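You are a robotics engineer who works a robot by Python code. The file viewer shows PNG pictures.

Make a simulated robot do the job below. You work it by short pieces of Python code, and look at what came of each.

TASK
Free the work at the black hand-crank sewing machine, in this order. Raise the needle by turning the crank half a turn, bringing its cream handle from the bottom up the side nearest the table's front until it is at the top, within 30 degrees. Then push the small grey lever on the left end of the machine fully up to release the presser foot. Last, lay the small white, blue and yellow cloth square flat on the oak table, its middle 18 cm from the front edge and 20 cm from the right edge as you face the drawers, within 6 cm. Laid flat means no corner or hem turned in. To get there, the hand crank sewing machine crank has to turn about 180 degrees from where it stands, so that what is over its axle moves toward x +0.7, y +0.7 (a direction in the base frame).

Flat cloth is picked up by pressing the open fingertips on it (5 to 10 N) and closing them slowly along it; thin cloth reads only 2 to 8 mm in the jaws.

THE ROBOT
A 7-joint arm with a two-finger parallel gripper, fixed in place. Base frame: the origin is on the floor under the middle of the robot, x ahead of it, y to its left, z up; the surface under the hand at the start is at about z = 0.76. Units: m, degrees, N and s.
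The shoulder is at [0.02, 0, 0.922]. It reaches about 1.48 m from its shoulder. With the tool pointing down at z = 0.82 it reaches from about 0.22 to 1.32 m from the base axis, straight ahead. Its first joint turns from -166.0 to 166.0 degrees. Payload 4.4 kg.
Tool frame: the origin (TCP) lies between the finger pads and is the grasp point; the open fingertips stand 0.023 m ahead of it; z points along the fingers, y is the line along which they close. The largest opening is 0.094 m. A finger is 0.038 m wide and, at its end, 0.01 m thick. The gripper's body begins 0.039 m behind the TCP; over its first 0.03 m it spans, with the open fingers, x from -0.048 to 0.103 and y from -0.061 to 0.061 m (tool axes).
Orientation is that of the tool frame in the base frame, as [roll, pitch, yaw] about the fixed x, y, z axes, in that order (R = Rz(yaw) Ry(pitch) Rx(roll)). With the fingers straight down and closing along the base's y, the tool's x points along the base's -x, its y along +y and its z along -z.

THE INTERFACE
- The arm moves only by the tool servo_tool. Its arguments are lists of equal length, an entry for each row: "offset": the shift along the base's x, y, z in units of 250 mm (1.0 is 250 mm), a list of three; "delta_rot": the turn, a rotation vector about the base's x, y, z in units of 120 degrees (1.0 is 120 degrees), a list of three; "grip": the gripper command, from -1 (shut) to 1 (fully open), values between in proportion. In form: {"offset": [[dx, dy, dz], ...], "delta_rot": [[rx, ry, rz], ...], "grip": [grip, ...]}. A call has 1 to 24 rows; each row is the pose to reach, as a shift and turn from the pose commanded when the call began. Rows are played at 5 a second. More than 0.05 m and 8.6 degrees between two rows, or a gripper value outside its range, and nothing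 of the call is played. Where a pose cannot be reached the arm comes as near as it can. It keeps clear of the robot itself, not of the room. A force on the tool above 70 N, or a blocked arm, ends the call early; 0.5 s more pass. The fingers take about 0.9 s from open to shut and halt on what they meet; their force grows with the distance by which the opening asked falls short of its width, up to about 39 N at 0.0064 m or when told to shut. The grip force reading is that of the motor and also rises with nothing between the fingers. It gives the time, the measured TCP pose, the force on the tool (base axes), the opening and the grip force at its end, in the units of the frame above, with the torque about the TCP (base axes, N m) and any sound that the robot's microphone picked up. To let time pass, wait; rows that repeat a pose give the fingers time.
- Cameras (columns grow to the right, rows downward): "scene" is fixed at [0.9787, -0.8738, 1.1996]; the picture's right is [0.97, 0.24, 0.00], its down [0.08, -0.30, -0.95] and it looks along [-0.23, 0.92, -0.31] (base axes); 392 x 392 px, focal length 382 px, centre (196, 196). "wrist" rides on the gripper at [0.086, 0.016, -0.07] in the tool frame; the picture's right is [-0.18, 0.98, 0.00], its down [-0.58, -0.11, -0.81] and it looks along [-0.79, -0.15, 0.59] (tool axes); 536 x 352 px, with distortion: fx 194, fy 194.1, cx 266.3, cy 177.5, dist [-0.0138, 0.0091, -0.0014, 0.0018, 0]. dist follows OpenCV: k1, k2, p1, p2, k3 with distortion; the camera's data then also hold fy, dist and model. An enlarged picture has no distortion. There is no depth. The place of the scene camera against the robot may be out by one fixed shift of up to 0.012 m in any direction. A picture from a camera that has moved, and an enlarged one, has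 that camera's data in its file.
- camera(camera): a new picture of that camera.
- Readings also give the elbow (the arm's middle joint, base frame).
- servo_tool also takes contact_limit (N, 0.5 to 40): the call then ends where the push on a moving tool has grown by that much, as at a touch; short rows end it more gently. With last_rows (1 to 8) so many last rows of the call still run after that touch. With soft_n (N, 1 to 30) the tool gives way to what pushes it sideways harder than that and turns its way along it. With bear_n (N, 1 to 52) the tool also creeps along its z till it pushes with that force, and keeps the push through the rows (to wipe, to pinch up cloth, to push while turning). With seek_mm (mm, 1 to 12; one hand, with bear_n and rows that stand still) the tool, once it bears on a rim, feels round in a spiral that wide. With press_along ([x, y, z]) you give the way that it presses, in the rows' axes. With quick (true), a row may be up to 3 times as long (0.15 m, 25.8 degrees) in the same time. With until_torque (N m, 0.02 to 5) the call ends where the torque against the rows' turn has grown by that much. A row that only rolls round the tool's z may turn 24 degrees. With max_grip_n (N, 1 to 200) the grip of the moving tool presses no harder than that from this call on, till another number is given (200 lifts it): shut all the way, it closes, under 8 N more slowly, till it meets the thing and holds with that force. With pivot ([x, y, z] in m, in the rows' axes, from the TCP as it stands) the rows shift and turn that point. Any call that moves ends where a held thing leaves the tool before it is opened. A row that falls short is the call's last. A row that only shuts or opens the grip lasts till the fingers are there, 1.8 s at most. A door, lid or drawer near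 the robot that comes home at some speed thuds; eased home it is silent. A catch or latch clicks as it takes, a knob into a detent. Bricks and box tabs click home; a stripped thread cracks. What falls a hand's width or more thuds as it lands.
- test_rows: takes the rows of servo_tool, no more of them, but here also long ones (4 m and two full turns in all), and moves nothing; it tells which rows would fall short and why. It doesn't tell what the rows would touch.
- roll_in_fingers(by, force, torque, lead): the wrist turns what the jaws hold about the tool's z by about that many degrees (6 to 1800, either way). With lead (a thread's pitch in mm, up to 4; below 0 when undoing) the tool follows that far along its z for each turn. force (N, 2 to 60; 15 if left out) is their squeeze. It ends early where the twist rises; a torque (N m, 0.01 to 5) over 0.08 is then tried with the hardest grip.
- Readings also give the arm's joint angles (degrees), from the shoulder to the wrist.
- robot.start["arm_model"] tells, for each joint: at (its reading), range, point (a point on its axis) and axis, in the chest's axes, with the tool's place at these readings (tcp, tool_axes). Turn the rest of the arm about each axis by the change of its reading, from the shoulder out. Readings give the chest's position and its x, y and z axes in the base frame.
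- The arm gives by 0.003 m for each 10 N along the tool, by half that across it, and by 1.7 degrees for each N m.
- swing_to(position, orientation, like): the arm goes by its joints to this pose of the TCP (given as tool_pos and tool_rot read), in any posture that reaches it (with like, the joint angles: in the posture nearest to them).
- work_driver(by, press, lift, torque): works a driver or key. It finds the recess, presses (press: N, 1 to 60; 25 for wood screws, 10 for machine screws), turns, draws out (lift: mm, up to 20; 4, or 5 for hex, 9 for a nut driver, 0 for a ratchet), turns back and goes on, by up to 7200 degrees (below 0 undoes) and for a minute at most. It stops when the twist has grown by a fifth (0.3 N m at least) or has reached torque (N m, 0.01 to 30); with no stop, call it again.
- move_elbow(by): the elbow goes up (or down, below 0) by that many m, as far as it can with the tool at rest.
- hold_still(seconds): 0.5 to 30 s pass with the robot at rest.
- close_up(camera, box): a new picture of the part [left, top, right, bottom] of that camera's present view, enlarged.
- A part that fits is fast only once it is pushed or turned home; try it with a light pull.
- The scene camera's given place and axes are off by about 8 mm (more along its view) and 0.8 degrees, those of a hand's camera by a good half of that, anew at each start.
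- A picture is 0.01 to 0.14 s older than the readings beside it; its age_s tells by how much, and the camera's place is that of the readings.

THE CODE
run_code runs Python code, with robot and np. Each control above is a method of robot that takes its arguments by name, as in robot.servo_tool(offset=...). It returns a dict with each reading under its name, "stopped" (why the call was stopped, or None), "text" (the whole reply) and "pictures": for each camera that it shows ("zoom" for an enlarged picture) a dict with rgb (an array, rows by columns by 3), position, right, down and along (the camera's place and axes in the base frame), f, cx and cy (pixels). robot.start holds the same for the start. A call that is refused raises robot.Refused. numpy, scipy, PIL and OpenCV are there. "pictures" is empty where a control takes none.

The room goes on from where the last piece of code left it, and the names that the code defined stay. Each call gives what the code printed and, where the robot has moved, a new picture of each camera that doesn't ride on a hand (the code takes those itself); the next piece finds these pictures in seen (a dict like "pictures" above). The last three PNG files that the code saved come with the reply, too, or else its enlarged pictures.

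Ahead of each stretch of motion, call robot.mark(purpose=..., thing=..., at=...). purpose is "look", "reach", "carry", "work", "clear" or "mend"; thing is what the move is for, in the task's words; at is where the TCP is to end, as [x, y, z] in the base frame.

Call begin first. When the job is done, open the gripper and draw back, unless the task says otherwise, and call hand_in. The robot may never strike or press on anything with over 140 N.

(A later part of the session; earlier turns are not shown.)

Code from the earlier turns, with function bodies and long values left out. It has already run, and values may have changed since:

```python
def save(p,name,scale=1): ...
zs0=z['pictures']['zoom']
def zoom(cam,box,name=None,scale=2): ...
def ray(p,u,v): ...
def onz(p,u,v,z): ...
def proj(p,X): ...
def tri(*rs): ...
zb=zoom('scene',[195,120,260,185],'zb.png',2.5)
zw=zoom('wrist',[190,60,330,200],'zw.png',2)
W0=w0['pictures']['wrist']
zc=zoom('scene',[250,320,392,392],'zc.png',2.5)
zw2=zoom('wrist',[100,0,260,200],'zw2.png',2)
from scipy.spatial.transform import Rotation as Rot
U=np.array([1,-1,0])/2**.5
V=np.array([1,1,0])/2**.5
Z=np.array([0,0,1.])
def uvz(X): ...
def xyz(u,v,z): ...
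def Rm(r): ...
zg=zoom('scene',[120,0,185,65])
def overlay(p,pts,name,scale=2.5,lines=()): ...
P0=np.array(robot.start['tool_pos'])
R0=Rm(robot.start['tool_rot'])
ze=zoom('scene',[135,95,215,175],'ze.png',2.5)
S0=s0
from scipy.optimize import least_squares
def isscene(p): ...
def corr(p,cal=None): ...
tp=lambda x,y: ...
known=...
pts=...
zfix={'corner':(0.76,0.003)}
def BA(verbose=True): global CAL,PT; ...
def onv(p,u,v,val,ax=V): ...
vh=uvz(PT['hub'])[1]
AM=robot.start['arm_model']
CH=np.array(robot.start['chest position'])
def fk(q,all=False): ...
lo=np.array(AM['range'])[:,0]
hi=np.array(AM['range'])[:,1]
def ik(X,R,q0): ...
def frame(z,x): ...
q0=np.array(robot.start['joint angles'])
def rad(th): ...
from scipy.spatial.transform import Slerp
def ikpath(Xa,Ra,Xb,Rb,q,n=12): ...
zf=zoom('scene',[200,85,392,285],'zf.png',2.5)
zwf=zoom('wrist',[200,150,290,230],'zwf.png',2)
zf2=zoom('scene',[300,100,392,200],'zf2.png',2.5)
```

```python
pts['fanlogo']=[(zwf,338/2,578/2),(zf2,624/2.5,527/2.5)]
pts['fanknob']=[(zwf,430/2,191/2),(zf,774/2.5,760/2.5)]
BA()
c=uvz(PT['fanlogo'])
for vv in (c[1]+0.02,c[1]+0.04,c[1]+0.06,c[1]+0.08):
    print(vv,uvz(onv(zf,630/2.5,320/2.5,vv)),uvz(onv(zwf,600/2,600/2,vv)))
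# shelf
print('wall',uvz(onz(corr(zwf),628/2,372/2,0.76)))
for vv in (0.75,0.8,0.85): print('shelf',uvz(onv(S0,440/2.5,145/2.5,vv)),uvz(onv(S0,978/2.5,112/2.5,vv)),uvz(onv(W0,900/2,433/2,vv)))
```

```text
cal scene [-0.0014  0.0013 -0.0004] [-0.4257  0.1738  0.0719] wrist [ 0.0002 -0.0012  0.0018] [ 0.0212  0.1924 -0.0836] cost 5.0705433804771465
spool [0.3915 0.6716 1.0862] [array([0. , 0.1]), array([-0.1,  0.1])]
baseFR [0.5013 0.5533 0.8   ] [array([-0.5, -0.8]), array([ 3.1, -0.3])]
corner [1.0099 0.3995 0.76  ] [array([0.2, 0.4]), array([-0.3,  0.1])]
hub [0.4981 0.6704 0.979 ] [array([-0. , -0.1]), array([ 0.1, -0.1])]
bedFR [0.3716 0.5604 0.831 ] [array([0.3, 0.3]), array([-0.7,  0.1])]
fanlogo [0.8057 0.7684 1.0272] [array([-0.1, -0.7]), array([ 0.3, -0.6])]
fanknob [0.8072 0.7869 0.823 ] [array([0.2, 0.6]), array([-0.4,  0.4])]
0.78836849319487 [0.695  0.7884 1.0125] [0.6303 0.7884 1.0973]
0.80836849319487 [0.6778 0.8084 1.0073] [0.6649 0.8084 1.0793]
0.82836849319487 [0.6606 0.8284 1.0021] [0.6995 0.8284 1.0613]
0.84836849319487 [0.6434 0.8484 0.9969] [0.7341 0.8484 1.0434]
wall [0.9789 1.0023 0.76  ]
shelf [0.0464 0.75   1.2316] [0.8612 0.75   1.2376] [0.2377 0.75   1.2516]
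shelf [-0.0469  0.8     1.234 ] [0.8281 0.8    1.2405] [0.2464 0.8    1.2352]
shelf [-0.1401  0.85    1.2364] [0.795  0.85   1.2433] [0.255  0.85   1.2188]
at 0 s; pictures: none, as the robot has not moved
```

```python
from scipy.interpolate import CubicSpline,PchipInterpolator
from scipy.spatial.transform import RotationSpline
CP=P0.copy();CR=R0.copy();CG=1.0;LAST=robot.start
def g(w): return float(np.clip(2*w/0.094-1,-1,1))
def mkrows(poses):
    return dict(offset=[((X-CP)/0.25).tolist() for X,R,G in poses],
      delta_rot=[(np.degrees(Rot.from_matrix(R@CR.T).as_rotvec())/120).tolist() for X,R,G in poses],
      grip=[float(G) for X,R,G in poses])
def steps(poses):
    P=[(CP,CR,CG)]+list(poses)
    return max(np.linalg.norm(a[0]-b[0]) for a,b in zip(P,P[1:])),max(np.degrees(Rot.from_matrix(a[1]@b[1].T).magnitude()) for a,b in zip(P,P[1:]))
def show(r):
    print('t',r['time'],'uvz',uvz(r['tool_pos']),'rot',r['tool_rot'],'F',uvz(r['ft_force']).round(1),'T',uvz(r['torque']).round(2),'w',r['gripper_width'],'gf',r['grasp_force'],'q',r['joint angles'],'stop',r['stopped'])
    for l in r['text'].split('\n'):
        if l.split(':')[0] not in ('time','tool_pos','tool_rot','ft_force','torque','gripper_width','grasp_force','joint angles','elbow','chest position','chest axes'): print('  >',l)
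def play(poses,**kw):
    global CP,CR,CG,LAST
    r=robot.servo_tool(**mkrows(poses),**kw);LAST=r
    CG=poses[-1][2]
    if r['stopped'] or 'bear_n' in kw or 'soft_n' in kw:
        CP=np.array(r['tool_pos']);CR=Rm(r['tool_rot'])
    else: CP,CR=poses[-1][0].copy(),poses[-1][1].copy()
    show(r);return r
def path(wps,dl=0.035,da=7.0,n=None,ease=0.18):
    W=[(CP,CR,CG)]+list(wps)
    s=np.r_[0,np.cumsum([max(np.linalg.norm(a[0]-b[0])/dl,np.degrees(Rot.from_matrix(a[1]@b[1].T).magnitude())/da,1e-3) for a,b in zip(W,W[1:])])]
    fx=PchipInterpolator(s,[uvz(w[0]) for w in W]);fr=Slerp(s,Rot.from_matrix([w[1] for w in W]))
    if n is None: n=max(2,int(np.ceil(s[-1]/(1-ease))))
    tt=(np.arange(n)+.5)/n; vel=np.minimum(1,np.minimum(tt,1-tt)/max(ease,1e-6)); ss=np.minimum(np.cumsum(vel)/vel.sum()*s[-1],s[-1])
    return [(xyz(*fx(a)),fr(a).as_matrix(),float(np.interp(a,s,[w[2] for w in W]))) for a in ss]
def crankR(th):
    d=np.radians(10+7*th/180); f=np.radians(2+7*np.sin(np.radians(th)))
    return frame(-U-Z*np.tan(d)+V*np.tan(f),rad(th))
HUB=xyz(0.541,0.670,0.979)
Rg=crankR(0); pre=HUB+0.051*rad(0)-Rg[:,2]*0.08
sl=Slerp([0,1],Rot.from_matrix([R0,Rg]))
print(np.degrees(Rot.from_matrix(Rg@R0.T).magnitude()))
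ap=path([(xyz(0.56,0.585,1.18),sl(0.54).as_matrix(),g(0.08)),(pre,Rg,g(0.06))],n=24,ease=0.15)
print(steps(ap))
q=q0
for X,R,G in ap:
    q,e1,e2=ik(X,R,q); P=fk(q,True)[2]
    print(uvz(X).round(3),'cam',uvz(X+R@[0.1,0.016,-0.075]).round(3),'wr',uvz(P[5]).round(3),q.round(0),round(e1,1))
print(robot.test_rows(**mkrows(ap))['text'])
for th in range(0,181,30):
    R=crankR(th);q,e1,e2=ik(HUB+0.051*rad(th),R,q); print(th,q.round(0),round(e1,1),round(e2,1),'mis',np.degrees(np.arcsin(R[:,1]@U)).round(1))
tr=ap[3::4]+[(HUB+0.051*rad(th),crankR(th),0) for th in range(0,181,15)]
print(robot.test_rows(**mkrows(tr))['text'])
```

```text
144.49190288220433
(np.float64(0.03391277131194496), np.float64(7.067538727933924))
[0.279 0.588 1.252] cam [0.198 0.527 1.327] wr [0.28  0.586 1.429] [-20.  -8.  11. 106.   0.  70.  19.] 0.0
[0.294 0.588 1.252] cam [0.217 0.521 1.325] wr [0.297 0.58  1.429] [-18.  -7.  12. 106.   2.  69.  15.] 0.0
[0.319 0.587 1.251] cam [0.247 0.512 1.322] wr [0.327 0.571 1.427] [-16.  -7.  12. 105.   5.  67.   7.] 0.0
[0.352 0.587 1.248] cam [0.29  0.5   1.316] wr [0.367 0.558 1.422] [-12.  -6.  12. 104.  10.  65.  -3.] 0.0
[0.385 0.586 1.244] cam [0.333 0.49  1.306] wr [0.408 0.546 1.415] [ -8.  -5.  13. 103.  16.  64. -15.] 0.0
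[0.416 0.586 1.239] cam [0.375 0.48  1.295] wr [0.449 0.535 1.405] [ -5.  -4.  13. 102.  21.  64. -26.] 0.0
[0.445 0.585 1.233] cam [0.416 0.473 1.281] wr [0.488 0.525 1.394] [ -2.  -2.  14. 101.  27.  65. -36.] 0.0
[0.472 0.585 1.225] cam [0.454 0.467 1.265] wr [0.525 0.517 1.38 ] [  0.  -1.  14.  99.  32.  67. -46.] 0.0
[0.496 0.585 1.217] cam [0.491 0.463 1.248] wr [0.561 0.511 1.364] [  3.   1.  15.  98.  36.  70. -56.] 0.0
[0.517 0.585 1.208] cam [0.524 0.461 1.23 ] wr [0.593 0.506 1.347] [  5.   3.  15.  96.  40.  73. -64.] 0.0
[0.536 0.585 1.199] cam [0.554 0.461 1.21 ] wr [0.623 0.503 1.329] [  6.   5.  16.  95.  44.  76. -72.] 0.0
[0.551 0.585 1.189] cam [0.58  0.463 1.19 ] wr [0.649 0.502 1.31 ] [  7.   7.  16.  93.  46.  80. -80.] 0.0
[0.562 0.585 1.178] cam [0.602 0.466 1.169] wr [0.672 0.502 1.289] [  8.   9.  17.  92.  49.  84. -87.] 0.0
[0.572 0.587 1.165] cam [0.622 0.473 1.145] wr [0.692 0.506 1.266] [  9.  11.  17.  91.  50.  88. -93.] 0.0
[0.581 0.591 1.147] cam [0.641 0.484 1.117] wr [0.712 0.514 1.239] [   9.   13.   18.   89.   52.   92. -100.] 0.0
[0.59  0.598 1.126] cam [0.658 0.499 1.086] wr [0.73  0.527 1.208] [   9.   16.   19.   87.   52.   96. -106.] 0.0
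[0.598 0.606 1.102] cam [0.673 0.518 1.053] wr [0.746 0.542 1.174] [   9.   19.   19.   86.   53.  100. -112.] 0.0
[0.605 0.616 1.075] cam [0.686 0.539 1.017] wr [0.761 0.561 1.138] [   9.   22.   20.   84.   52.  103. -119.] 0.0
[0.611 0.627 1.046] cam [0.697 0.562 0.98 ] wr [0.773 0.582 1.1  ] [   8.   25.   20.   81.   52.  107. -125.] 0.0
[0.615 0.639 1.015] cam [0.704 0.588 0.942] wr [0.783 0.605 1.061] [   7.   28.   21.   79.   51.  110. -131.] 0.0
[0.618 0.651 0.984] cam [0.709 0.614 0.905] wr [0.79  0.629 1.022] [   7.   31.   21.   77.   49.  113. -137.] 0.0
[0.619 0.66  0.961] cam [0.71  0.633 0.878] wr [0.793 0.647 0.995] [   6.   34.   21.   75.   48.  115. -142.] 0.0
[0.62  0.665 0.947] cam [0.71  0.644 0.862] wr [0.794 0.657 0.978] [   5.   43.    5.   84.   47.  115. -146.] 0.0
[0.62  0.667 0.942] cam [0.71  0.648 0.856] wr [0.794 0.661 0.973] [   5.   50.   -7.   90.   46.  115. -147.] 0.1
every row is in reach
0 [   2.   46.   -6.   97.   48.  110. -149.] 0.0 0.0 mis -2.0
30 [   4.   44.   -6.  100.   49.  108. -119.] 0.0 0.0 mis -10.3
60 [  5.  41.  -6. 103.  49. 106. -90.] 0.0 0.0 mis -14.6
90 [  5.  40.  -7. 104.  49. 106. -60.] 0.0 0.0 mis -13.5
120 [  5.  39.  -7. 103.  49. 107. -28.] 0.0 0.0 mis -8.9
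150 [  4.  39.  -8. 101.  48. 108.   4.] 0.0 0.0 mis -3.3
180 [  2.  41.  -9.  98.  46. 110.  35.] 0.0 0.0 mis 2.0
every row is in reach
at 0 s; pictures: scene
```

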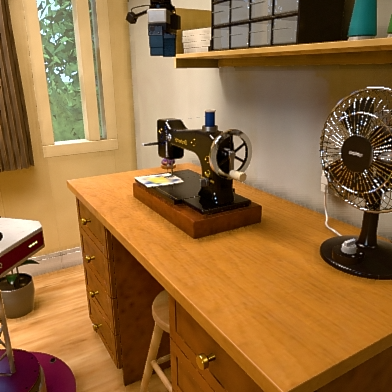

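```python
robot.mark(purpose='reach',thing='cream handle of the crank',at=(HUB+0.051*rad(0)).tolist())
r=play(ap)
W1=robot.camera(camera='wrist')['pictures']['wrist']
hp=[xyz(0.554,0.670,0.928),xyz(0.508,0.670,0.928),xyz(0.5055,0.670,0.979)]
overlay(corr(W1),hp,'w1.png',2)
c=proj(W1,hp[0])
z1=zoom('wrist',[int(c[0]-70),int(c[1]-55),int(c[0]+70),int(c[1]+75)],'z1.png',2)
z1s=zoom('scene',[200,110,320,230],'z1s.png',2.5)
P1=np.array(r['tool_pos']);R1=Rm(r['tool_rot']);w1=r['gripper_width']
```

```text
t 5.5 uvz [0.6197 0.6682 0.9439] rot [179.1, 80.2, -48.1] F [0.7 0.3 0.6] T [ 0.01 -0.04  0.02] w 0.0611 gf 0.1 q [5.3, 48.3, -4.8, 88.9, 46.6, 115.3, -146.9] stop None
  > joints allow a turn about the tool's z of: [310.0, -20.0]
at 6 s; pictures: scene, w1.png, z1.png, z1s.png
```

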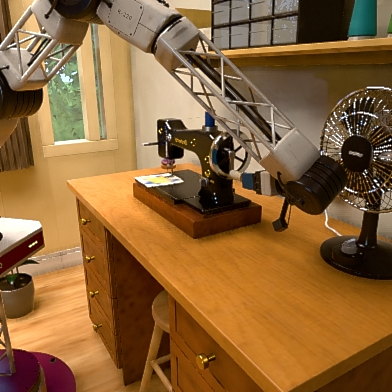

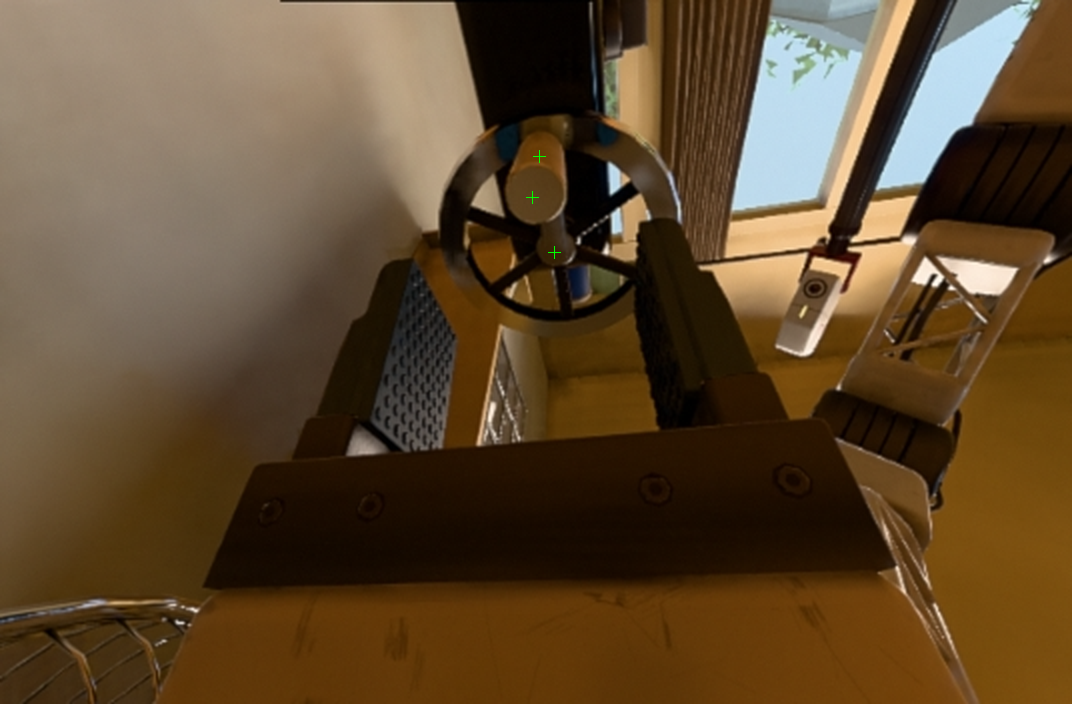

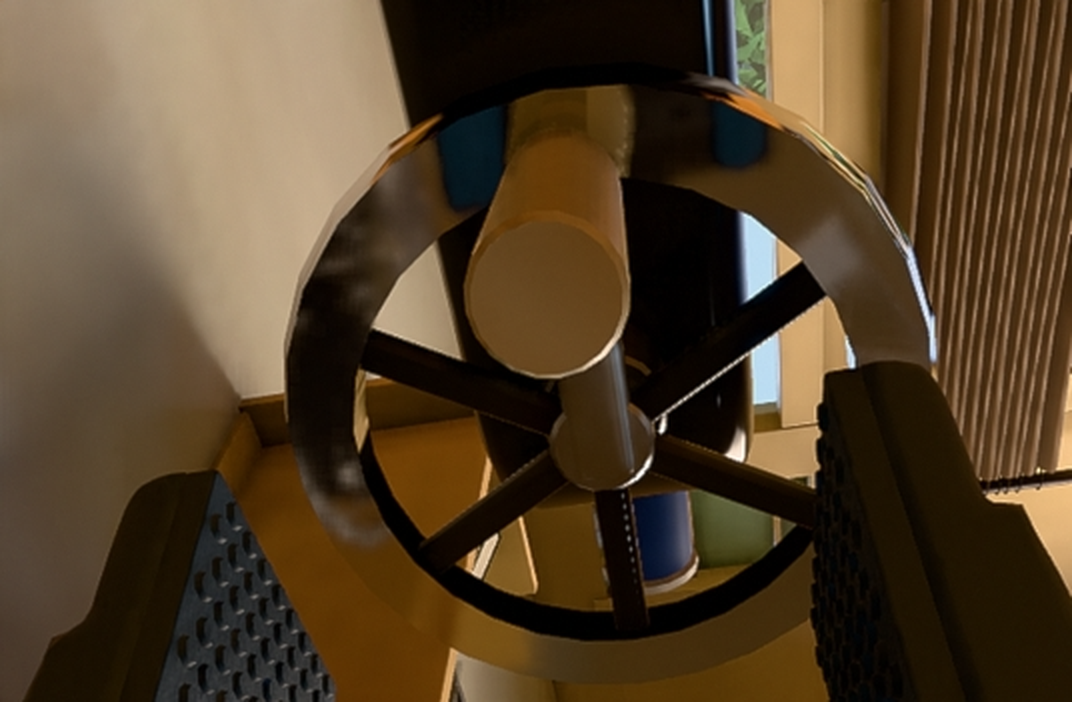

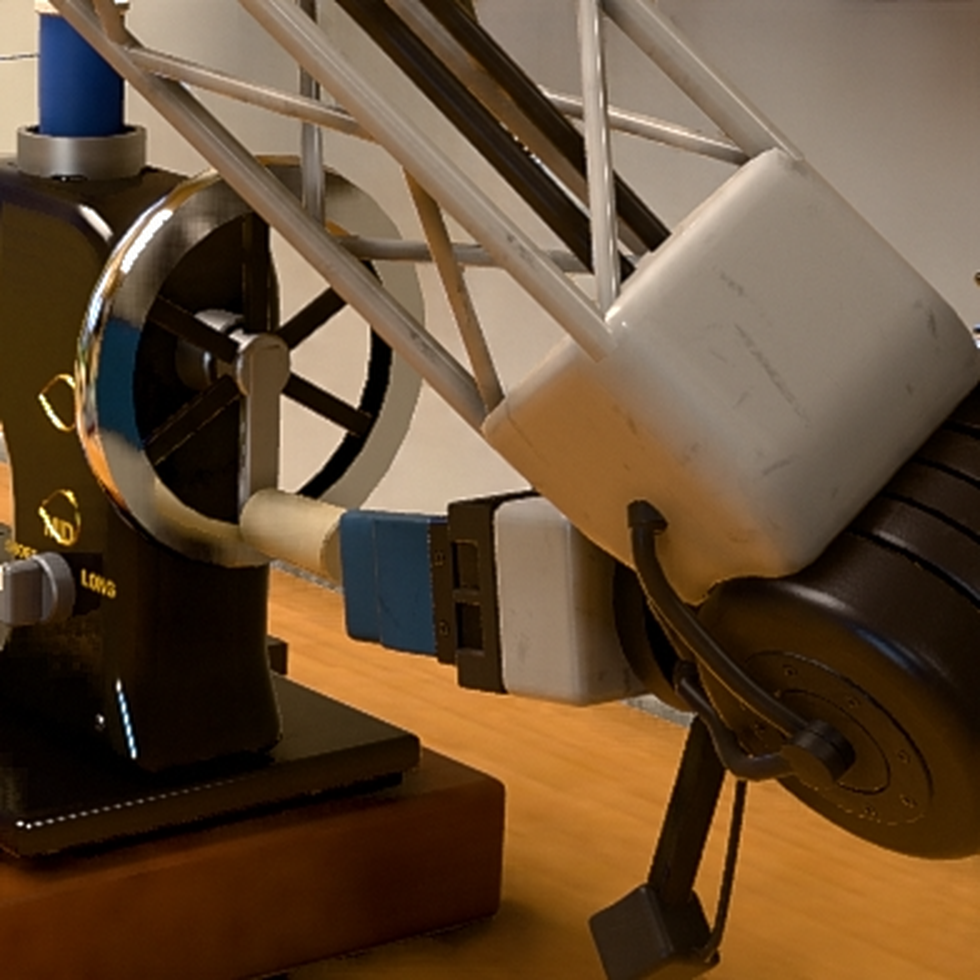

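```python
pts['hend']=[(z1,546/2,298/2),(zb,727/2.5,866/2.5)]
pts['hubface']=[(z1,601/2,444/2),(zb,568/2.5,525/2.5)]
known+=[(z1s,341/2.5,512/2.5,P1+R1@np.array([-0.019,w1/2+0.0105,0.023])),(z1s,347/2.5,638/2.5,P1+R1@np.array([0.019,w1/2+0.0105,0.023]))]
BA()
for p,u,v,X in known: print(proj(corr(p),X)-[u,v])
ue=uvz(PT['hend'])[0]
print('dia',np.linalg.norm(onv(z1,465/2,295/2,ue,U)-onv(z1,630/2,290/2,ue,U)))
def crankR(th):
    d=np.radians(np.interp(th,[0,60,90,120,150,180],[8,7.5,7.5,9,12,15])); f=np.radians(np.interp(th,[0,60,90,120,150,180],[1,4,7,8,5,1]))
    return frame(-U-Z*np.tan(d)+V*np.tan(f),rad(th))
q=np.array(LAST['joint angles'])
for th in range(0,181,30):
    R=crankR(th);q,e1,e2=ik(HUB+0.051*rad(th),R,q); print(th,q.round(0),round(e1,1),round(e2,1),'mis',np.degrees(np.arcsin(R[:,1]@U)).round(1))
tr=[(HUB+0.051*rad(th),crankR(th),0) for th in range(0,181,15)]
print(robot.test_rows(**mkrows(tr))['text'])
```

```text
cal scene [-0.0045 -0.001   0.0115] [-0.353   0.171   0.3765] wrist [-0.0005 -0.0012  0.0027] [0.2758 0.1998 0.0304] cost 7.358369089495715
spool [0.3898 0.6698 1.087 ] [array([0.1, 0.2]), array([-0.2,  0.1])]
baseFR [0.4968 0.5521 0.8037] [array([-0.5, -0.8]), array([ 3.4, -0.3])]
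corner [0.9992 0.3994 0.7617] [array([0.3, 0.2]), array([-0.3,  0.2])]
hub [0.4947 0.6683 0.9805] [array([-0. , -0.1]), array([ 0.1, -0.1])]
bedFR [0.3686 0.5593 0.8348] [array([0.2, 0.3]), array([-0.6,  0.1])]
fanlogo [0.7994 0.7649 1.0267] [array([-0.1, -0.7]), array([ 0.3, -0.6])]
fanknob [0.7999 0.783  0.8244] [array([0.1, 0.5]), array([-0.3,  0.3])]
hend [0.5471 0.6699 0.9294] [array([-0.,  0.]), array([-0.,  0.])]
hubface [0.4987 0.6702 0.9798] [array([-0.1,  0.1]), array([-0.2,  0.1])]
[-0.8589  0.5046]
[ 1.2523 -0.2024]
[-0.2186  0.3575]
[1.1911 0.2918]
[-1.093  -0.7334]
[-0.1674 -0.3266]
dia 0.024010889754015233
0 [   2.   45.   -3.   96.   48.  112. -150.] 0.0 0.0 mis -1.0
30 [   3.   43.   -3.   98.   48.  112. -120.] 0.0 0.0 mis -6.0
60 [  4.  42.  -3. 100.  48. 112. -90.] 0.0 0.0 mis -8.5
90 [  5.  40.  -4. 102.  51. 111. -59.] 0.0 0.0 mis -7.5
120 [  5.  39.  -5. 102.  52. 111. -27.] 0.0 0.0 mis -3.8
150 [  4.  39.  -6.  99.  49. 111.   4.] 0.0 0.0 mis -1.7
180 [  2.  40.  -7.  97.  46. 112.  35.] 0.0 0.0 mis 1.0
every row is in reach
at 6 s; pictures: scene
```

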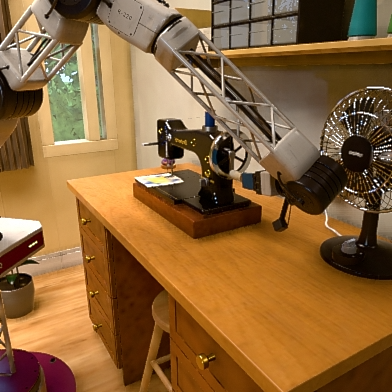

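```python
HUB=xyz(0.532,0.670,0.9797); RC=0.0503
def crankP(th,w):
    R=crankR(th); return (HUB+RC*rad(th)-0.008*R[:,2],R,g(w))
robot.mark(purpose='reach',thing='cream handle of the crank',at=crankP(0,0.04)[0].tolist())
ps=path([crankP(0,0.044)],n=7,ease=0.3)+[crankP(0,0.021)]
print(steps(ps))
r=play(ps)
W2=robot.camera(camera='wrist')['pictures']['wrist'];save(W2,'w2.png',2)
z2s=zoom('scene',[200,110,300,210],'z2s.png',2.5)
```

```text
(np.float64(0.016446306032019836), np.float64(0.455023784511697))
t 8.1 uvz [0.5397 0.6704 0.9307] rot [-179.9, 82.2, -45.9] F [ 0.6 -0.5  0.1] T [0.04 0.01 0.02] w 0.0241 gf 15.6 q [2.0, 44.5, -2.2, 95.2, 48.1, 112.6, -149.4] stop None
  > joints allow a turn about the tool's z of: [320.0, -20.0]
at 8 s; pictures: scene, w2.png, z2s.png
```

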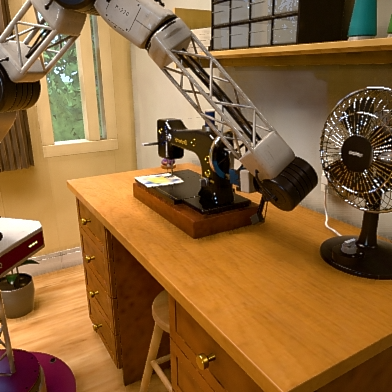

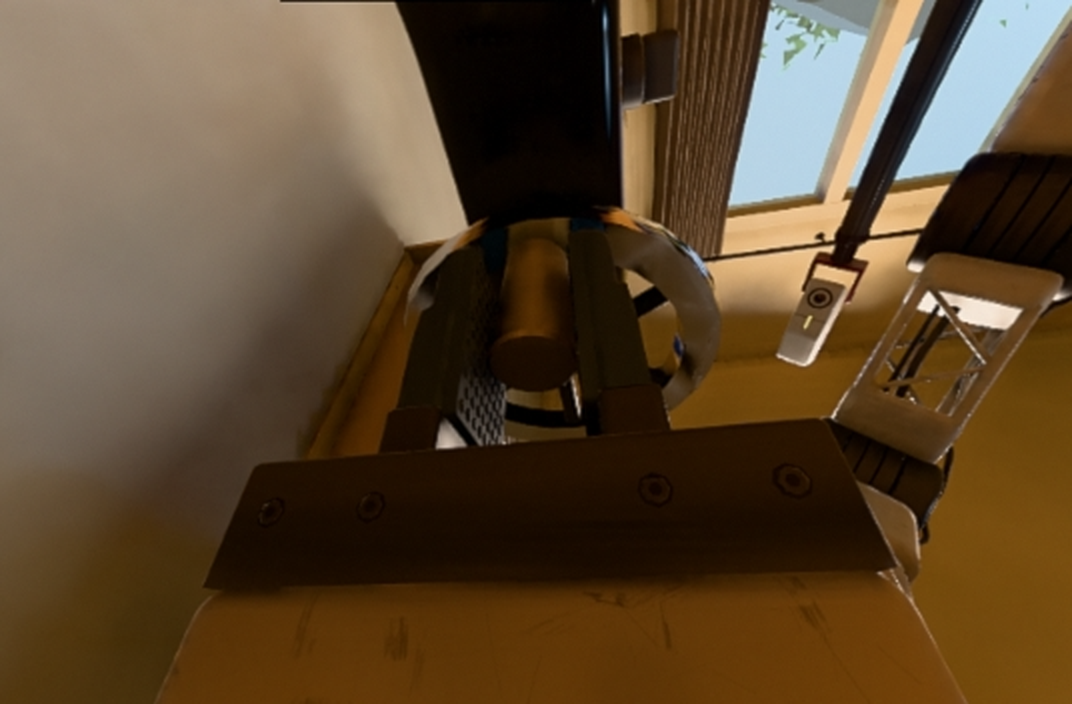

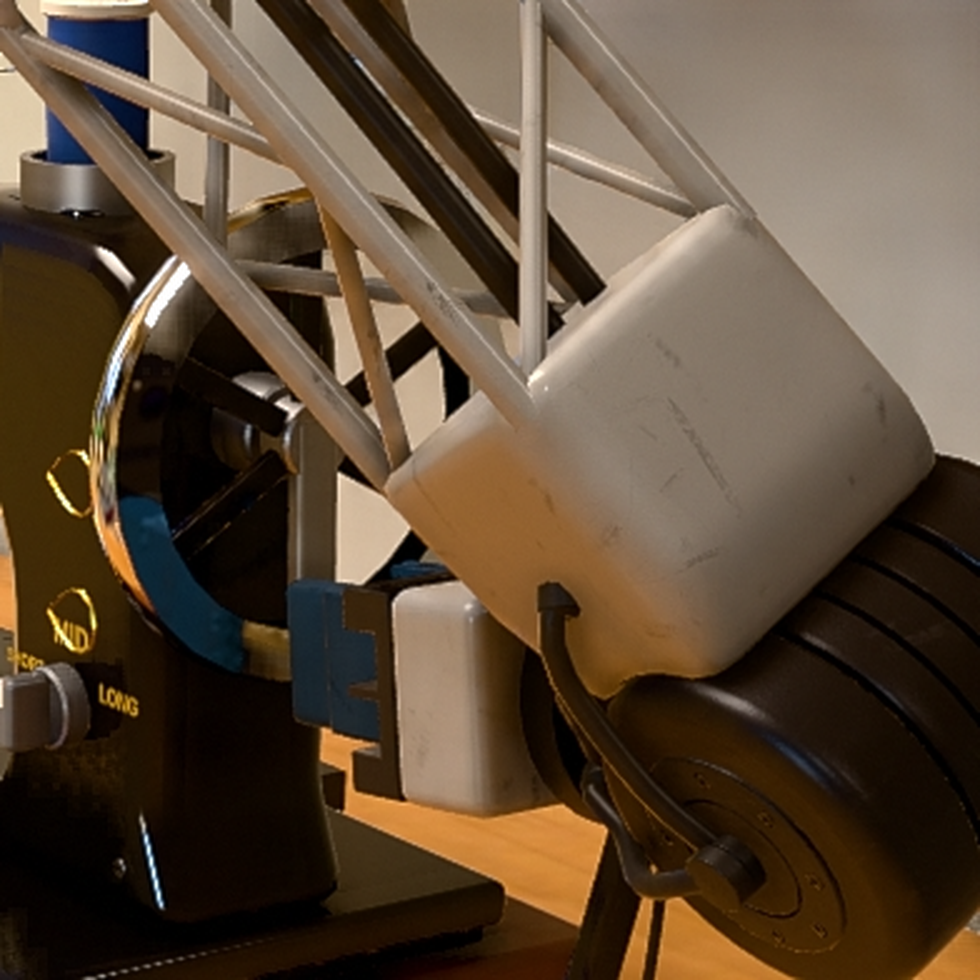

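```python
vel=np.r_[0.4,0.75,np.ones(20),0.75,0.4]; ths=np.cumsum(vel)/vel.sum()*180
ps=[crankP(t,0.021) for t in ths]; print(steps(ps))
robot.mark(purpose='work',thing='hand crank sewing machine crank',at=ps[-1][0].tolist())
r=play(ps,contact_limit=35,max_grip_n=16)
W3=robot.camera(camera='wrist')['pictures']['wrist'];save(W3,'w3.png',2)
z3s=zoom('scene',[190,90,300,200],'z3s.png',2.5)
za3=zoom('scene',[130,125,195,190],'za3.png',2.5)
```

```text
(np.float64(0.007259002414937673), np.float64(8.180141164099172))
t 15.0 uvz [0.5406 0.6704 1.0315] rot [179.7, -75.2, 134.4] F [-0.6 -1.6 -6.3] T [-0.04  0.09 -0.2 ] w 0.0241 gf 16.1 q [1.8, 38.6, -4.0, 95.0, 46.4, 111.8, 35.2] stop None
  > joints allow a turn about the tool's z of: [130.0, -200.0]
at 15 s; pictures: scene, w3.png, z3s.png, za3.png
```

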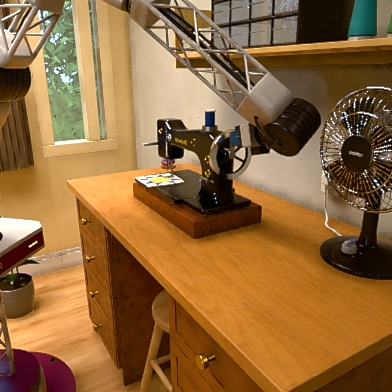

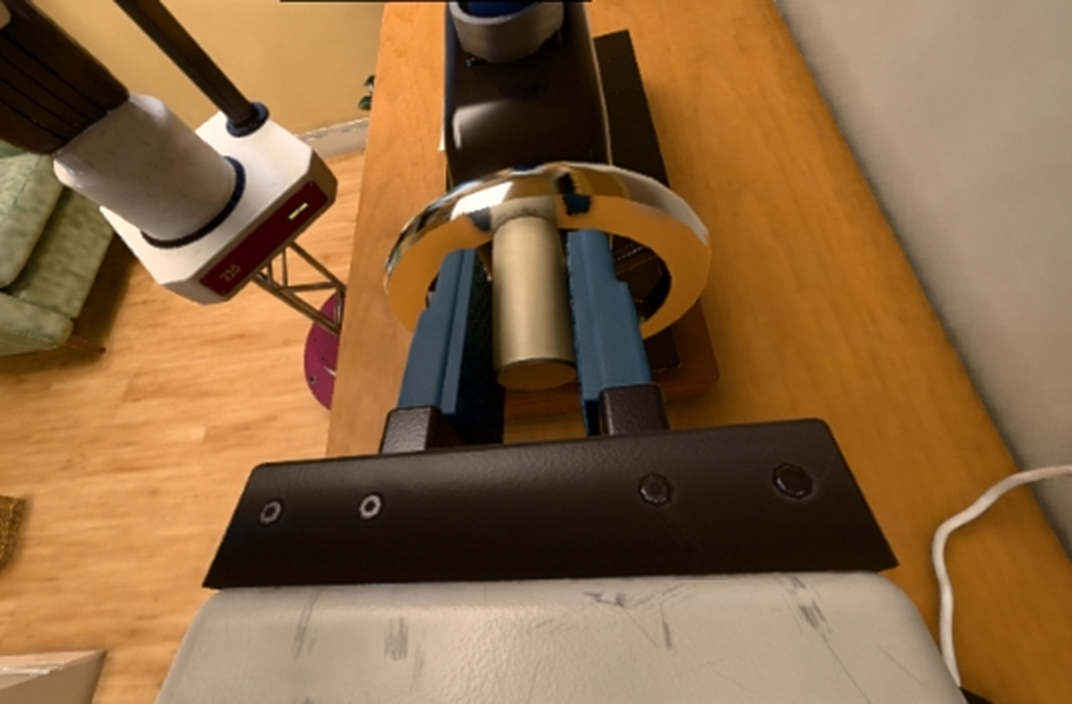

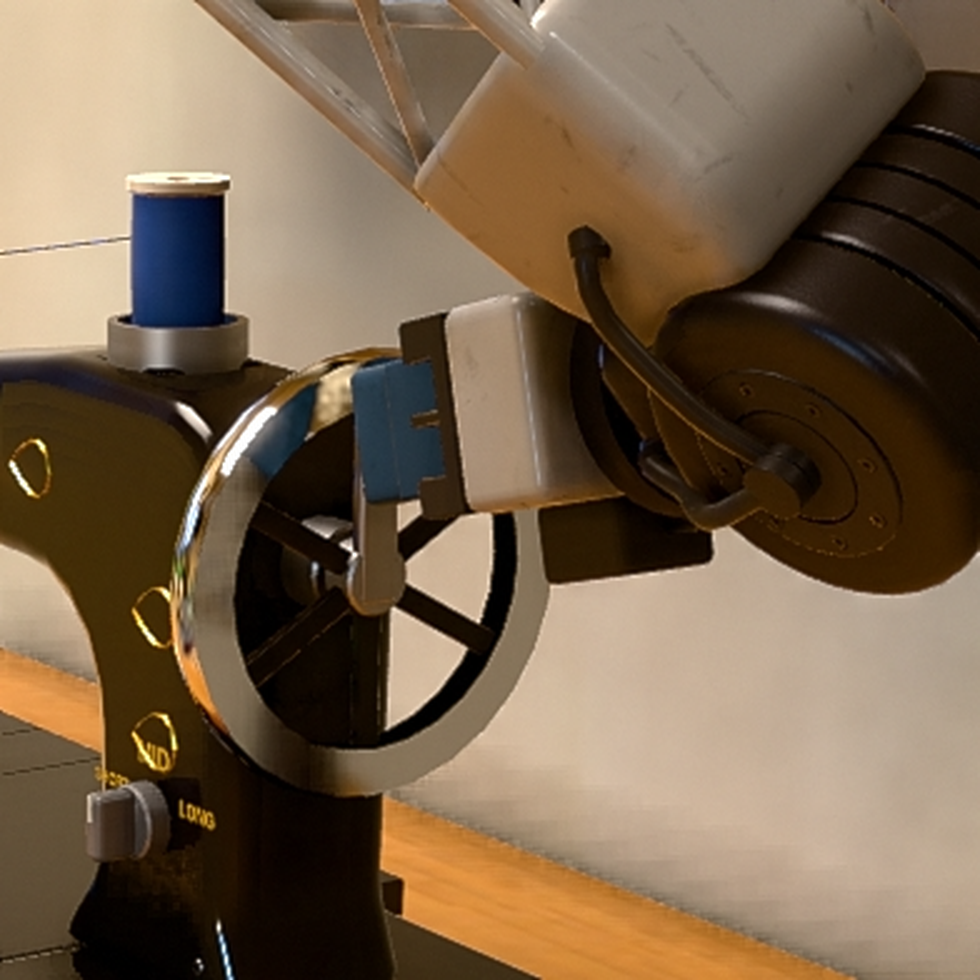

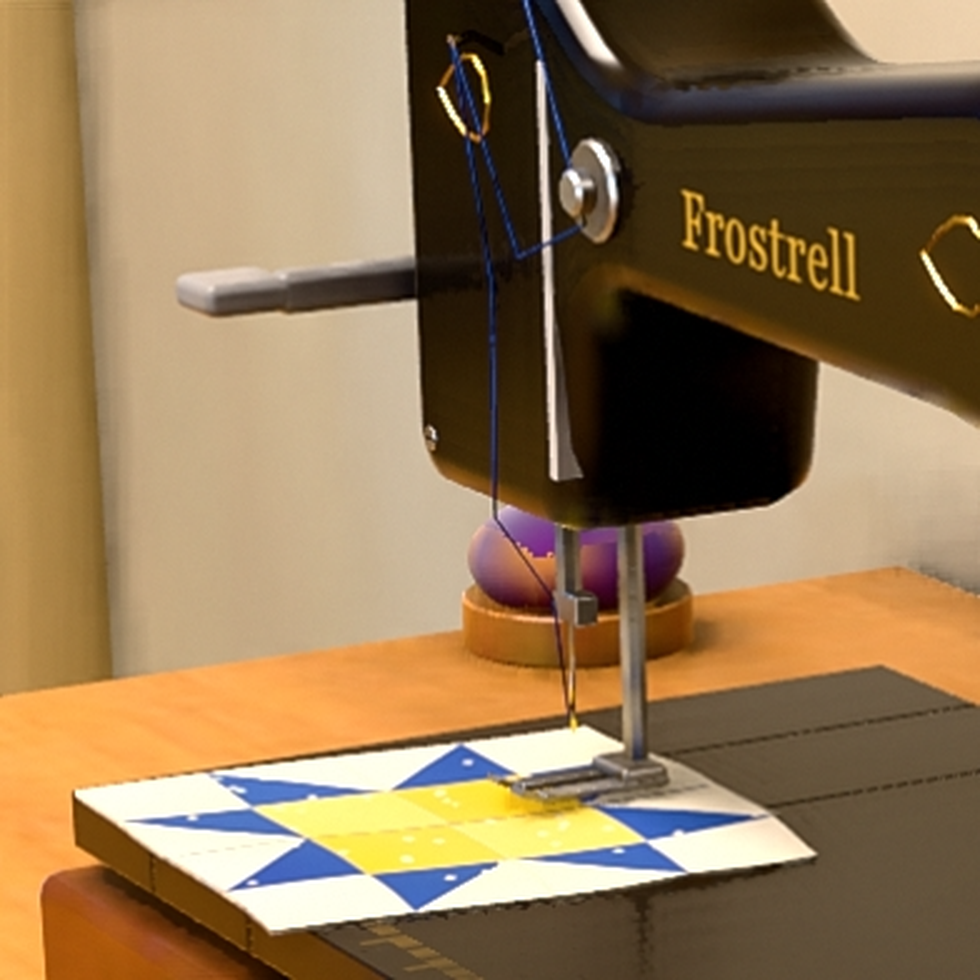

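```python
zB=0.835
for n,(a,b) in dict(cFL=(75,792),cFR=(272,934),cBR=(818,856),cBL=(582,726),bedBL=(882,666),footbar=(636,778),foottoe=(520,795)).items():
    print(n,uvz(onz(corr(za3),a/2.5,b/2.5,zB)))
for vv in (0.63,0.64): print('head FL edge',uvz(onv(za3,415/2.5,280/2.5,vv)),'head bottom',uvz(onv(za3,580/2.5,527/2.5,vv)),'top',uvz(onv(ze,290/2.5,296/2.5,vv)))
for uu in (0.08,0.09,0.10,0.11,0.12):
    print(uu,'tip',uvz(onv(za3,195/2.5,298/2.5,uu,U)),'joint',uvz(onv(za3,275/2.5,290/2.5,uu,U)),'at head',uvz(onv(za3,412/2.5,279/2.5,uu,U)))
zl=zoom('scene',[138,125,178,165],'zl.png',2.5)
```

```text
cFL [0.0813 0.558  0.835 ]
cFR [0.2089 0.5503 0.835 ]
cBR [0.2195 0.6785 0.835 ]
cBL [0.0917 0.6851 0.835 ]
bedBL [0.0803 0.7756 0.835 ]
footbar [0.1402 0.6743 0.835 ]
foottoe [0.1389 0.6447 0.835 ]
head FL edge [0.1237 0.63   0.9545] head bottom [0.2026 0.63   0.9129] top [0.1395 0.63   1.0384]
head FL edge [0.1025 0.64   0.9501] head bottom [0.1828 0.64   0.9078] top [0.1186 0.64   1.0355]
0.08 tip [0.08   0.5948 0.947 ] joint [0.08   0.6148 0.9468] at head [0.08   0.6498 0.9458]
0.09 tip [0.09   0.5905 0.9491] joint [0.09   0.6104 0.9489] at head [0.09   0.6451 0.9479]
0.1 tip [0.1    0.5863 0.9511] joint [0.1    0.606  0.9509] at head [0.1    0.6404 0.9499]
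0.11 tip [0.11   0.582  0.9532] joint [0.11   0.6016 0.953 ] at head [0.11   0.6357 0.952 ]
0.12 tip [0.12   0.5778 0.9552] joint [0.12   0.5971 0.955 ] at head [0.12   0.631  0.9541]
at 15 s; pictures: zl.png
```

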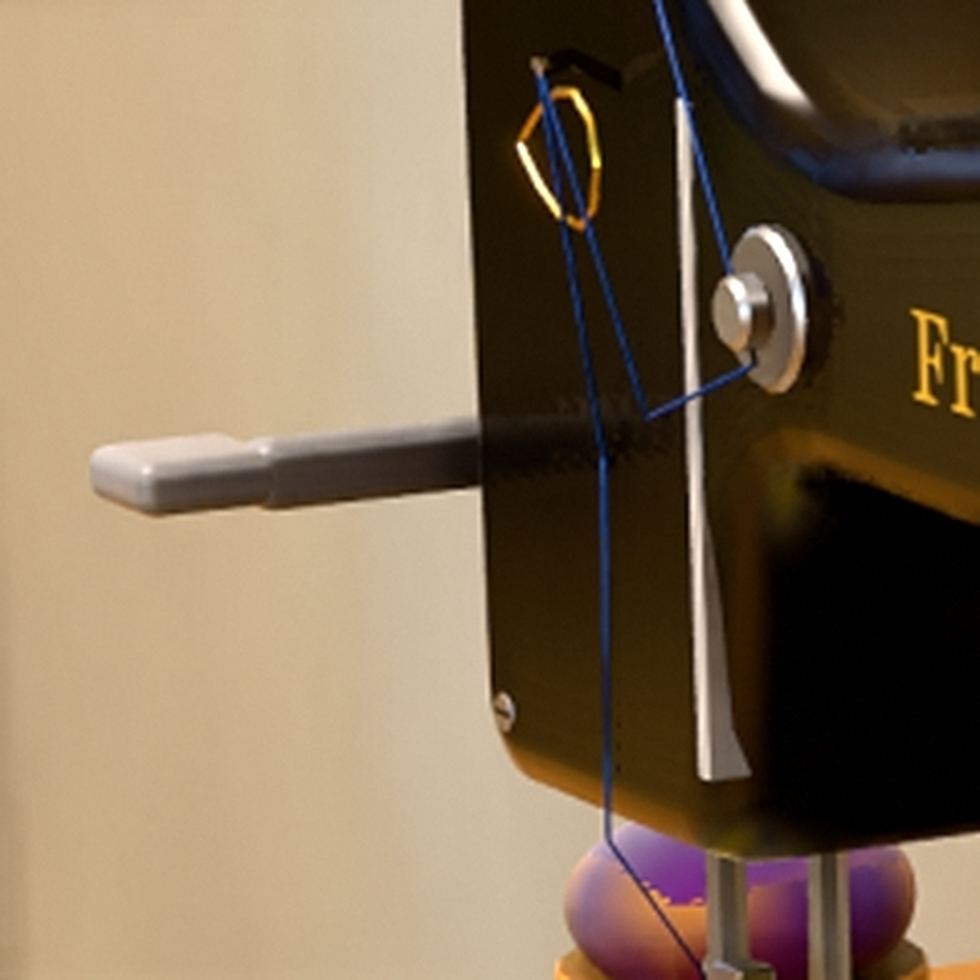

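```python
import itertools
BOX=dict(base=([0.06,0.55,0.76],[0.50,0.79,0.81]),bed=([0.08,0.557,0.8],[0.48,0.78,0.835]),head=([0.105,0.632,0.905],[0.19,0.708,1.04]),
 takeup=([0.13,0.615,0.96],[0.22,0.64,1.02]),arm=([0.17,0.635,0.94],[0.48,0.705,1.035]),pillar=([0.39,0.60,0.83],[0.48,0.72,1.03]),wheel=([0.483,0.60,0.91],[0.503,0.74,1.05]),
 handle=([0.5,0.658,1.018],[0.548,0.682,1.042]),spool=([0.37,0.65,1.03],[0.41,0.69,1.09]),lever=([0.085,0.585,0.945],[0.105,0.68,0.957]),
 foot=([0.13,0.64,0.835],[0.15,0.68,0.91]),fan=([0.66,0.765,0.88],[0.95,0.95,1.18]),fanbase=([0.71,0.74,0.76],[0.91,0.94,0.83]),shelf=([-0.1,0.79,1.2],[1.2,1.0,1.6]),table=([-0.28,0.40,0.7],[1.0,1.0,0.76]))
def boxpts(l,h,n=4): return np.array(list(itertools.product(*[np.linspace(a,b,n) for a,b in zip(l,h)])))
def robpts(X,R,G,q):
    w=(G+1)/2*0.094
    parts=dict(f1=boxpts([-.019,w/2,-.04],[.019,w/2+.012,.023]),f2=boxpts([-.019,-w/2-.012,-.04],[.019,-w/2,.023]),body=boxpts([-.026,-.065,-.11],[.026,.065,-.039],6),side=boxpts([-.048,-.04,-.11],[0,.04,-.05]),cam=boxpts([.072,-.003,-.097],[.112,.035,-.058]))
    out={k:X+v@R.T for k,v in parts.items()}
    P=fk(q,True)[2]
    return out,P
def clear(ps,q=None,skip=(),every=1):
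    q=np.array(LAST['joint angles']) if q is None else q
    M=np.array([U,V,Z])
    for i,(X,R,G) in enumerate(ps):
        q,e1,e2=ik(X,R,q); o,P=robpts(X,R,G,q)
        o['wrist']=np.array([P[5]]); o['fore']=np.array([P[5]+(P[4]-P[5])*s for s in np.linspace(0.1,1.4,12)])
        ds=[]
        for k,A in o.items():
            A=A@M.T
            for b,(l,h) in BOX.items():
                if b in skip: continue
                d=np.linalg.norm(np.maximum(0,np.maximum(np.array(l)-A,A-np.array(h))),axis=1).min()-{'wrist':0.07,'fore':0.055}.get(k,0)
                ds.append((round(float(d),3),k,b))
        if i%every==0 or i==len(ps)-1: print(i,uvz(X).round(3),q.round(0),round(e1,1),sorted(ds)[:2])
    return q
RL=frame(V,-U); preL=xyz(0.078,0.535,0.932)
sl=Slerp([0,1],Rot.from_matrix([CR,RL]))
p1=[(CP,CR,g(0.046))]
CG=g(0.046)
full=path([(xyz(0.587,0.667,1.052),frame(-U-Z*0.33+V*0.03,Z),g(0.046)),(xyz(0.55,0.54,1.06),sl(0.2).as_matrix(),g(0.04)),(xyz(0.30,0.49,1.0),sl(0.65).as_matrix(),g(0.015)),(preL,RL,-1)],dl=0.042,da=7.5,ease=0.15)
print(len(full),steps(full))
qL=clear(full)
print(robot.test_rows(**mkrows(full[1::2]+[full[-1]]))['text'])
RCl=frame(-Z+V*0.2,-V)
print(ikpath(preL,RL,xyz(0.15,0.57,0.86),RCl,qL))
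```

```text
20 (np.float64(0.05525428511565985), np.float64(7.360496629531112))
0 [0.549 0.67  1.035] [  2.  39.  -4.  94.  46. 112.  36.] 0.0 [(0.011, 'f1', 'handle'), (0.011, 'f2', 'handle')]
1 [0.573 0.669 1.045] [  3.  40.  -5.  92.  45. 113.  36.] 0.0 [(0.011, 'f1', 'handle'), (0.012, 'f2', 'handle')]
2 [0.587 0.664 1.053] [  4.  39.  -5.  92.  45. 111.  36.] 0.0 [(0.02, 'f1', 'handle'), (0.023, 'f2', 'handle')]
3 [0.579 0.626 1.057] [  6.  36.  -5.  97.  45. 107.  31.] 0.0 [(0.016, 'f1', 'handle'), (0.047, 'f2', 'wheel')]
4 [0.566 0.573 1.059] [  9.  31.  -4. 103.  46. 102.  24.] 0.0 [(0.043, 'f1', 'wheel'), (0.047, 'f1', 'handle')]
5 [0.549 0.539 1.06 ] [ 10.  27.  -3. 108.  48.  98.  19.] 0.0 [(0.041, 'f1', 'wheel'), (0.067, 'f1', 'pillar')]
6 [0.527 0.527 1.058] [ 11.  24.  -2. 112.  51.  92.  14.] 0.0 [(0.039, 'f1', 'wheel'), (0.058, 'f1', 'pillar')]
7 [0.496 0.516 1.051] [ 11.  20.  -1. 117.  55.  86.   8.] 0.0 [(0.045, 'f1', 'wheel'), (0.049, 'f1', 'pillar')]
8 [0.458 0.506 1.042] [ 10.  16.   0. 122.  60.  80.   2.] 0.0 [(0.055, 'f1', 'pillar'), (0.059, 'f1', 'wheel')]
9 [0.416 0.499 1.032] [  9.  13.   2. 127.  67.  74.  -6.] 0.0 [(0.063, 'f1', 'pillar'), (0.077, 'body', 'wheel')]
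10 [0.373 0.494 1.02 ] [  7.   9.   3. 132.  75.  69. -14.] 0.0 [(0.071, 'f1', 'pillar'), (0.093, 'f2', 'pillar')]
11 [0.33  0.491 1.008] [  5.   6.   5. 137.  85.  65. -24.] 0.0 [(0.089, 'f1', 'pillar'), (0.103, 'body', 'pillar')]
12 [0.291 0.49  0.998] [  2.   3.   7. 140.  96.  63. -34.] 0.0 [(0.112, 'f1', 'arm'), (0.113, 'f1', 'takeup')]
13 [0.253 0.492 0.987] [ -2.   1.  10. 143. 108.  62. -45.] 0.0 [(0.099, 'f1', 'takeup'), (0.107, 'f2', 'takeup')]
14 [0.215 0.497 0.976] [ -8.  -0.  13. 145. 121.  63. -56.] 0.0 [(0.088, 'f1', 'takeup'), (0.094, 'f2', 'takeup')]
15 [0.176 0.505 0.964] [-14.  -1.  16. 147. 135.  66. -67.] 0.0 [(0.078, 'f1', 'lever'), (0.078, 'f2', 'lever')]
16 [0.137 0.515 0.951] [-22.  -1.  19. 147. 150.  71. -77.] 0.0 [(0.049, 'f1', 'lever'), (0.05, 'f2', 'lever')]
17 [0.104 0.526 0.941] [-29.   1.  22. 146. 161.  76. -84.] 0.0 [(0.036, 'f1', 'lever'), (0.037, 'f2', 'lever')]
18 [0.085 0.533 0.934] [-33. -55.  82. 114. 164.  52. -80.] 0.0 [(0.029, 'f1', 'lever'), (0.031, 'f2', 'lever')]
19 [0.078 0.535 0.932] [-34. -72.  95. 109. 164.  44. -78.] 0.3 [(0.027, 'f1', 'lever'), (0.03, 'f2', 'lever')]
every row is in reach
[-30.4053  -9.5795  38.9878 116.986    7.322   22.8254 -21.0803]
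at 15 s; pictures: scene
```

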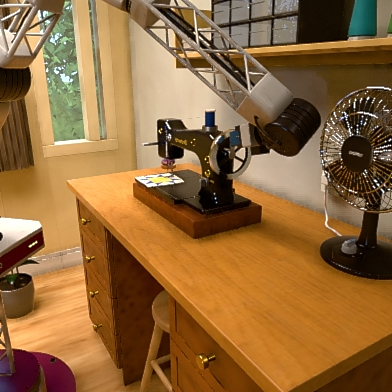

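```python
def RLf(yaw,dn):
    y=np.radians(yaw);d=np.radians(dn)
    h=V*np.cos(y)-U*np.sin(y); return frame(h*np.cos(d)-Z*np.sin(d),np.cross(Z,h))
RL=RLf(15,20); preL=xyz(0.097,0.535,0.95)
sl=Slerp([0,1],Rot.from_matrix([CR,RL]))
full=path([(xyz(0.587,0.667,1.052),frame(-U-Z*0.33+V*0.03,Z),g(0.046)),(xyz(0.55,0.54,1.06),sl(0.2).as_matrix(),g(0.04)),(xyz(0.31,0.49,1.01),sl(0.65).as_matrix(),g(0.02)),(preL,RL,-1)],n=23,ease=0.17)
print(len(full),steps(full))
qL=clear(full,every=2)
print(robot.test_rows(**mkrows(full))['text'])
print(robot.test_rows(**mkrows(full[2::3]+[(xyz(0.085,0.59,0.935),RL,-1),(xyz(0.085,0.60,0.99),RL,-1),(xyz(0.085,0.64,1.02),RL,-1)]))['text'])
for X in (xyz(0.085,0.59,0.935),xyz(0.085,0.64,1.02)): print(ik(X,RL,qL))
```

```text
23 (np.float64(0.046530140594110106), np.float64(5.744342295228153))
0 [0.545 0.67  1.034] [  2.  39.  -4.  95.  46. 112.  35.] 0.0 [(0.011, 'f1', 'handle'), (0.011, 'f2', 'handle')]
2 [0.583 0.668 1.05 ] [  4.  40.  -5.  91.  45. 113.  37.] 0.0 [(0.017, 'f1', 'handle'), (0.018, 'f2', 'handle')]
4 [0.579 0.624 1.057] [  6.  36.  -5.  96.  44. 108.  30.] 0.0 [(0.015, 'f1', 'handle'), (0.048, 'f2', 'wheel')]
6 [0.554 0.545 1.06 ] [ 10.  29.  -3. 105.  43. 101.  21.] 0.0 [(0.039, 'f1', 'wheel'), (0.066, 'f1', 'pillar')]
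8 [0.512 0.521 1.055] [ 10.  23.  -2. 112.  47.  92.  12.] 0.0 [(0.041, 'f1', 'wheel'), (0.05, 'f1', 'pillar')]
10 [0.443 0.503 1.041] [  9.  16.  -0. 121.  53.  81.   2.] 0.0 [(0.058, 'body', 'wheel'), (0.058, 'f1', 'pillar')]
12 [0.365 0.493 1.023] [  6.  10.   2. 130.  62.  71.  -9.] 0.0 [(0.073, 'f1', 'pillar'), (0.082, 'body', 'pillar')]
14 [0.294 0.49  1.006] [  1.   4.   4. 137.  75.  62. -22.] 0.0 [(0.103, 'body', 'pillar'), (0.104, 'side', 'pillar')]
16 [0.229 0.497 0.989] [ -5.   0.   7. 142.  92.  55. -37.] 0.0 [(0.086, 'f1', 'takeup'), (0.099, 'f2', 'takeup')]
18 [0.163 0.512 0.97 ] [-14.  -2.  12. 144. 113.  52. -55.] 0.0 [(0.065, 'f1', 'lever'), (0.07, 'f2', 'lever')]
20 [0.114 0.528 0.955] [-23.  -4.  17. 145. 132.  52. -70.] 0.0 [(0.031, 'f1', 'lever'), (0.036, 'f2', 'lever')]
22 [0.097 0.535 0.95 ] [-26.  -4.  18. 144. 139.  53. -75.] 0.0 [(0.021, 'f1', 'lever'), (0.025, 'f2', 'lever')]
every row is in reach
every row is in reach
(array([-29.6814,   0.694 ,  19.049 , 139.5762, 143.3694,  52.6657,
       -77.0418]), np.float64(0.00017158671647076097), np.float64(0.00011488988736171162))
(array([-31.2618,  -1.6955,  13.0363, 136.3999, 138.69  ,  43.1968,
       -67.9771]), np.float64(0.00022795004038827116), np.float64(0.00022912071423643177))
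at 15 s; pictures: scene
```

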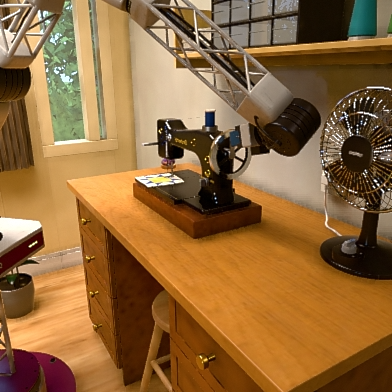

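```python
back=(xyz(0.587,0.667,1.052),frame(-U-Z*0.33+V*0.03,Z),g(0.046))
robot.mark(purpose='clear',thing='cream handle of the crank',at=back[0].tolist())
r=play([(CP,CR,g(0.046))]+path([back],n=3,ease=0.3),max_grip_n=200)
assert not r['stopped']
sl=Slerp([0,1],Rot.from_matrix([CR,RL]))
ps=path([(xyz(0.555,0.54,1.06),sl(0.2).as_matrix(),g(0.04)),(xyz(0.31,0.49,1.01),sl(0.65).as_matrix(),g(0.02)),(preL,RL,-1)],n=21,ease=0.17)
print(steps(ps))
robot.mark(purpose='reach',thing='small grey lever',at=preL.tolist())
r=play(ps)
W4=robot.camera(camera='wrist')['pictures']['wrist'];save(W4,'w4.png',2)
c=proj(W4,xyz(0.1,0.63,0.95))
z4=zoom('wrist',[int(c[0]-90),int(c[1]-60),int(c[0]+90),int(c[1]+60)],'z4.png',2)
z4s=zoom('scene',[110,90,260,240],'z4s.png',2.5)
P4=np.array(r['tool_pos']);R4=Rm(r['tool_rot'])
```

```text
t 17.3 uvz [0.5873 0.6691 1.0536] rot [179.4, -71.7, 133.7] F [ 0.4 -0.4  0.4] T [-0.02 -0.02 -0.02] w 0.0457 gf 0.0 q [3.8, 39.8, -5.0, 90.8, 44.5, 112.4, 36.7] stop None
  > joints allow a turn about the tool's z of: [130.0, -210.0]
(np.float64(0.04174644844083311), np.float64(5.575540201793951))
t 22.0 uvz [0.0972 0.5356 0.9522] rot [109.9, 0.3, 149.8] F [-1.1 -1.5  1.1] T [ 0.01 -0.01 -0.01] w 0.0 gf 30.5 q [-25.7, -16.2, 35.2, 134.8, 136.1, 49.5, -71.2] stop None
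  > joints allow a turn about the tool's z of: [240.0, -140.0]
at 22 s; pictures: scene, w4.png, z4.png, z4s.png
```

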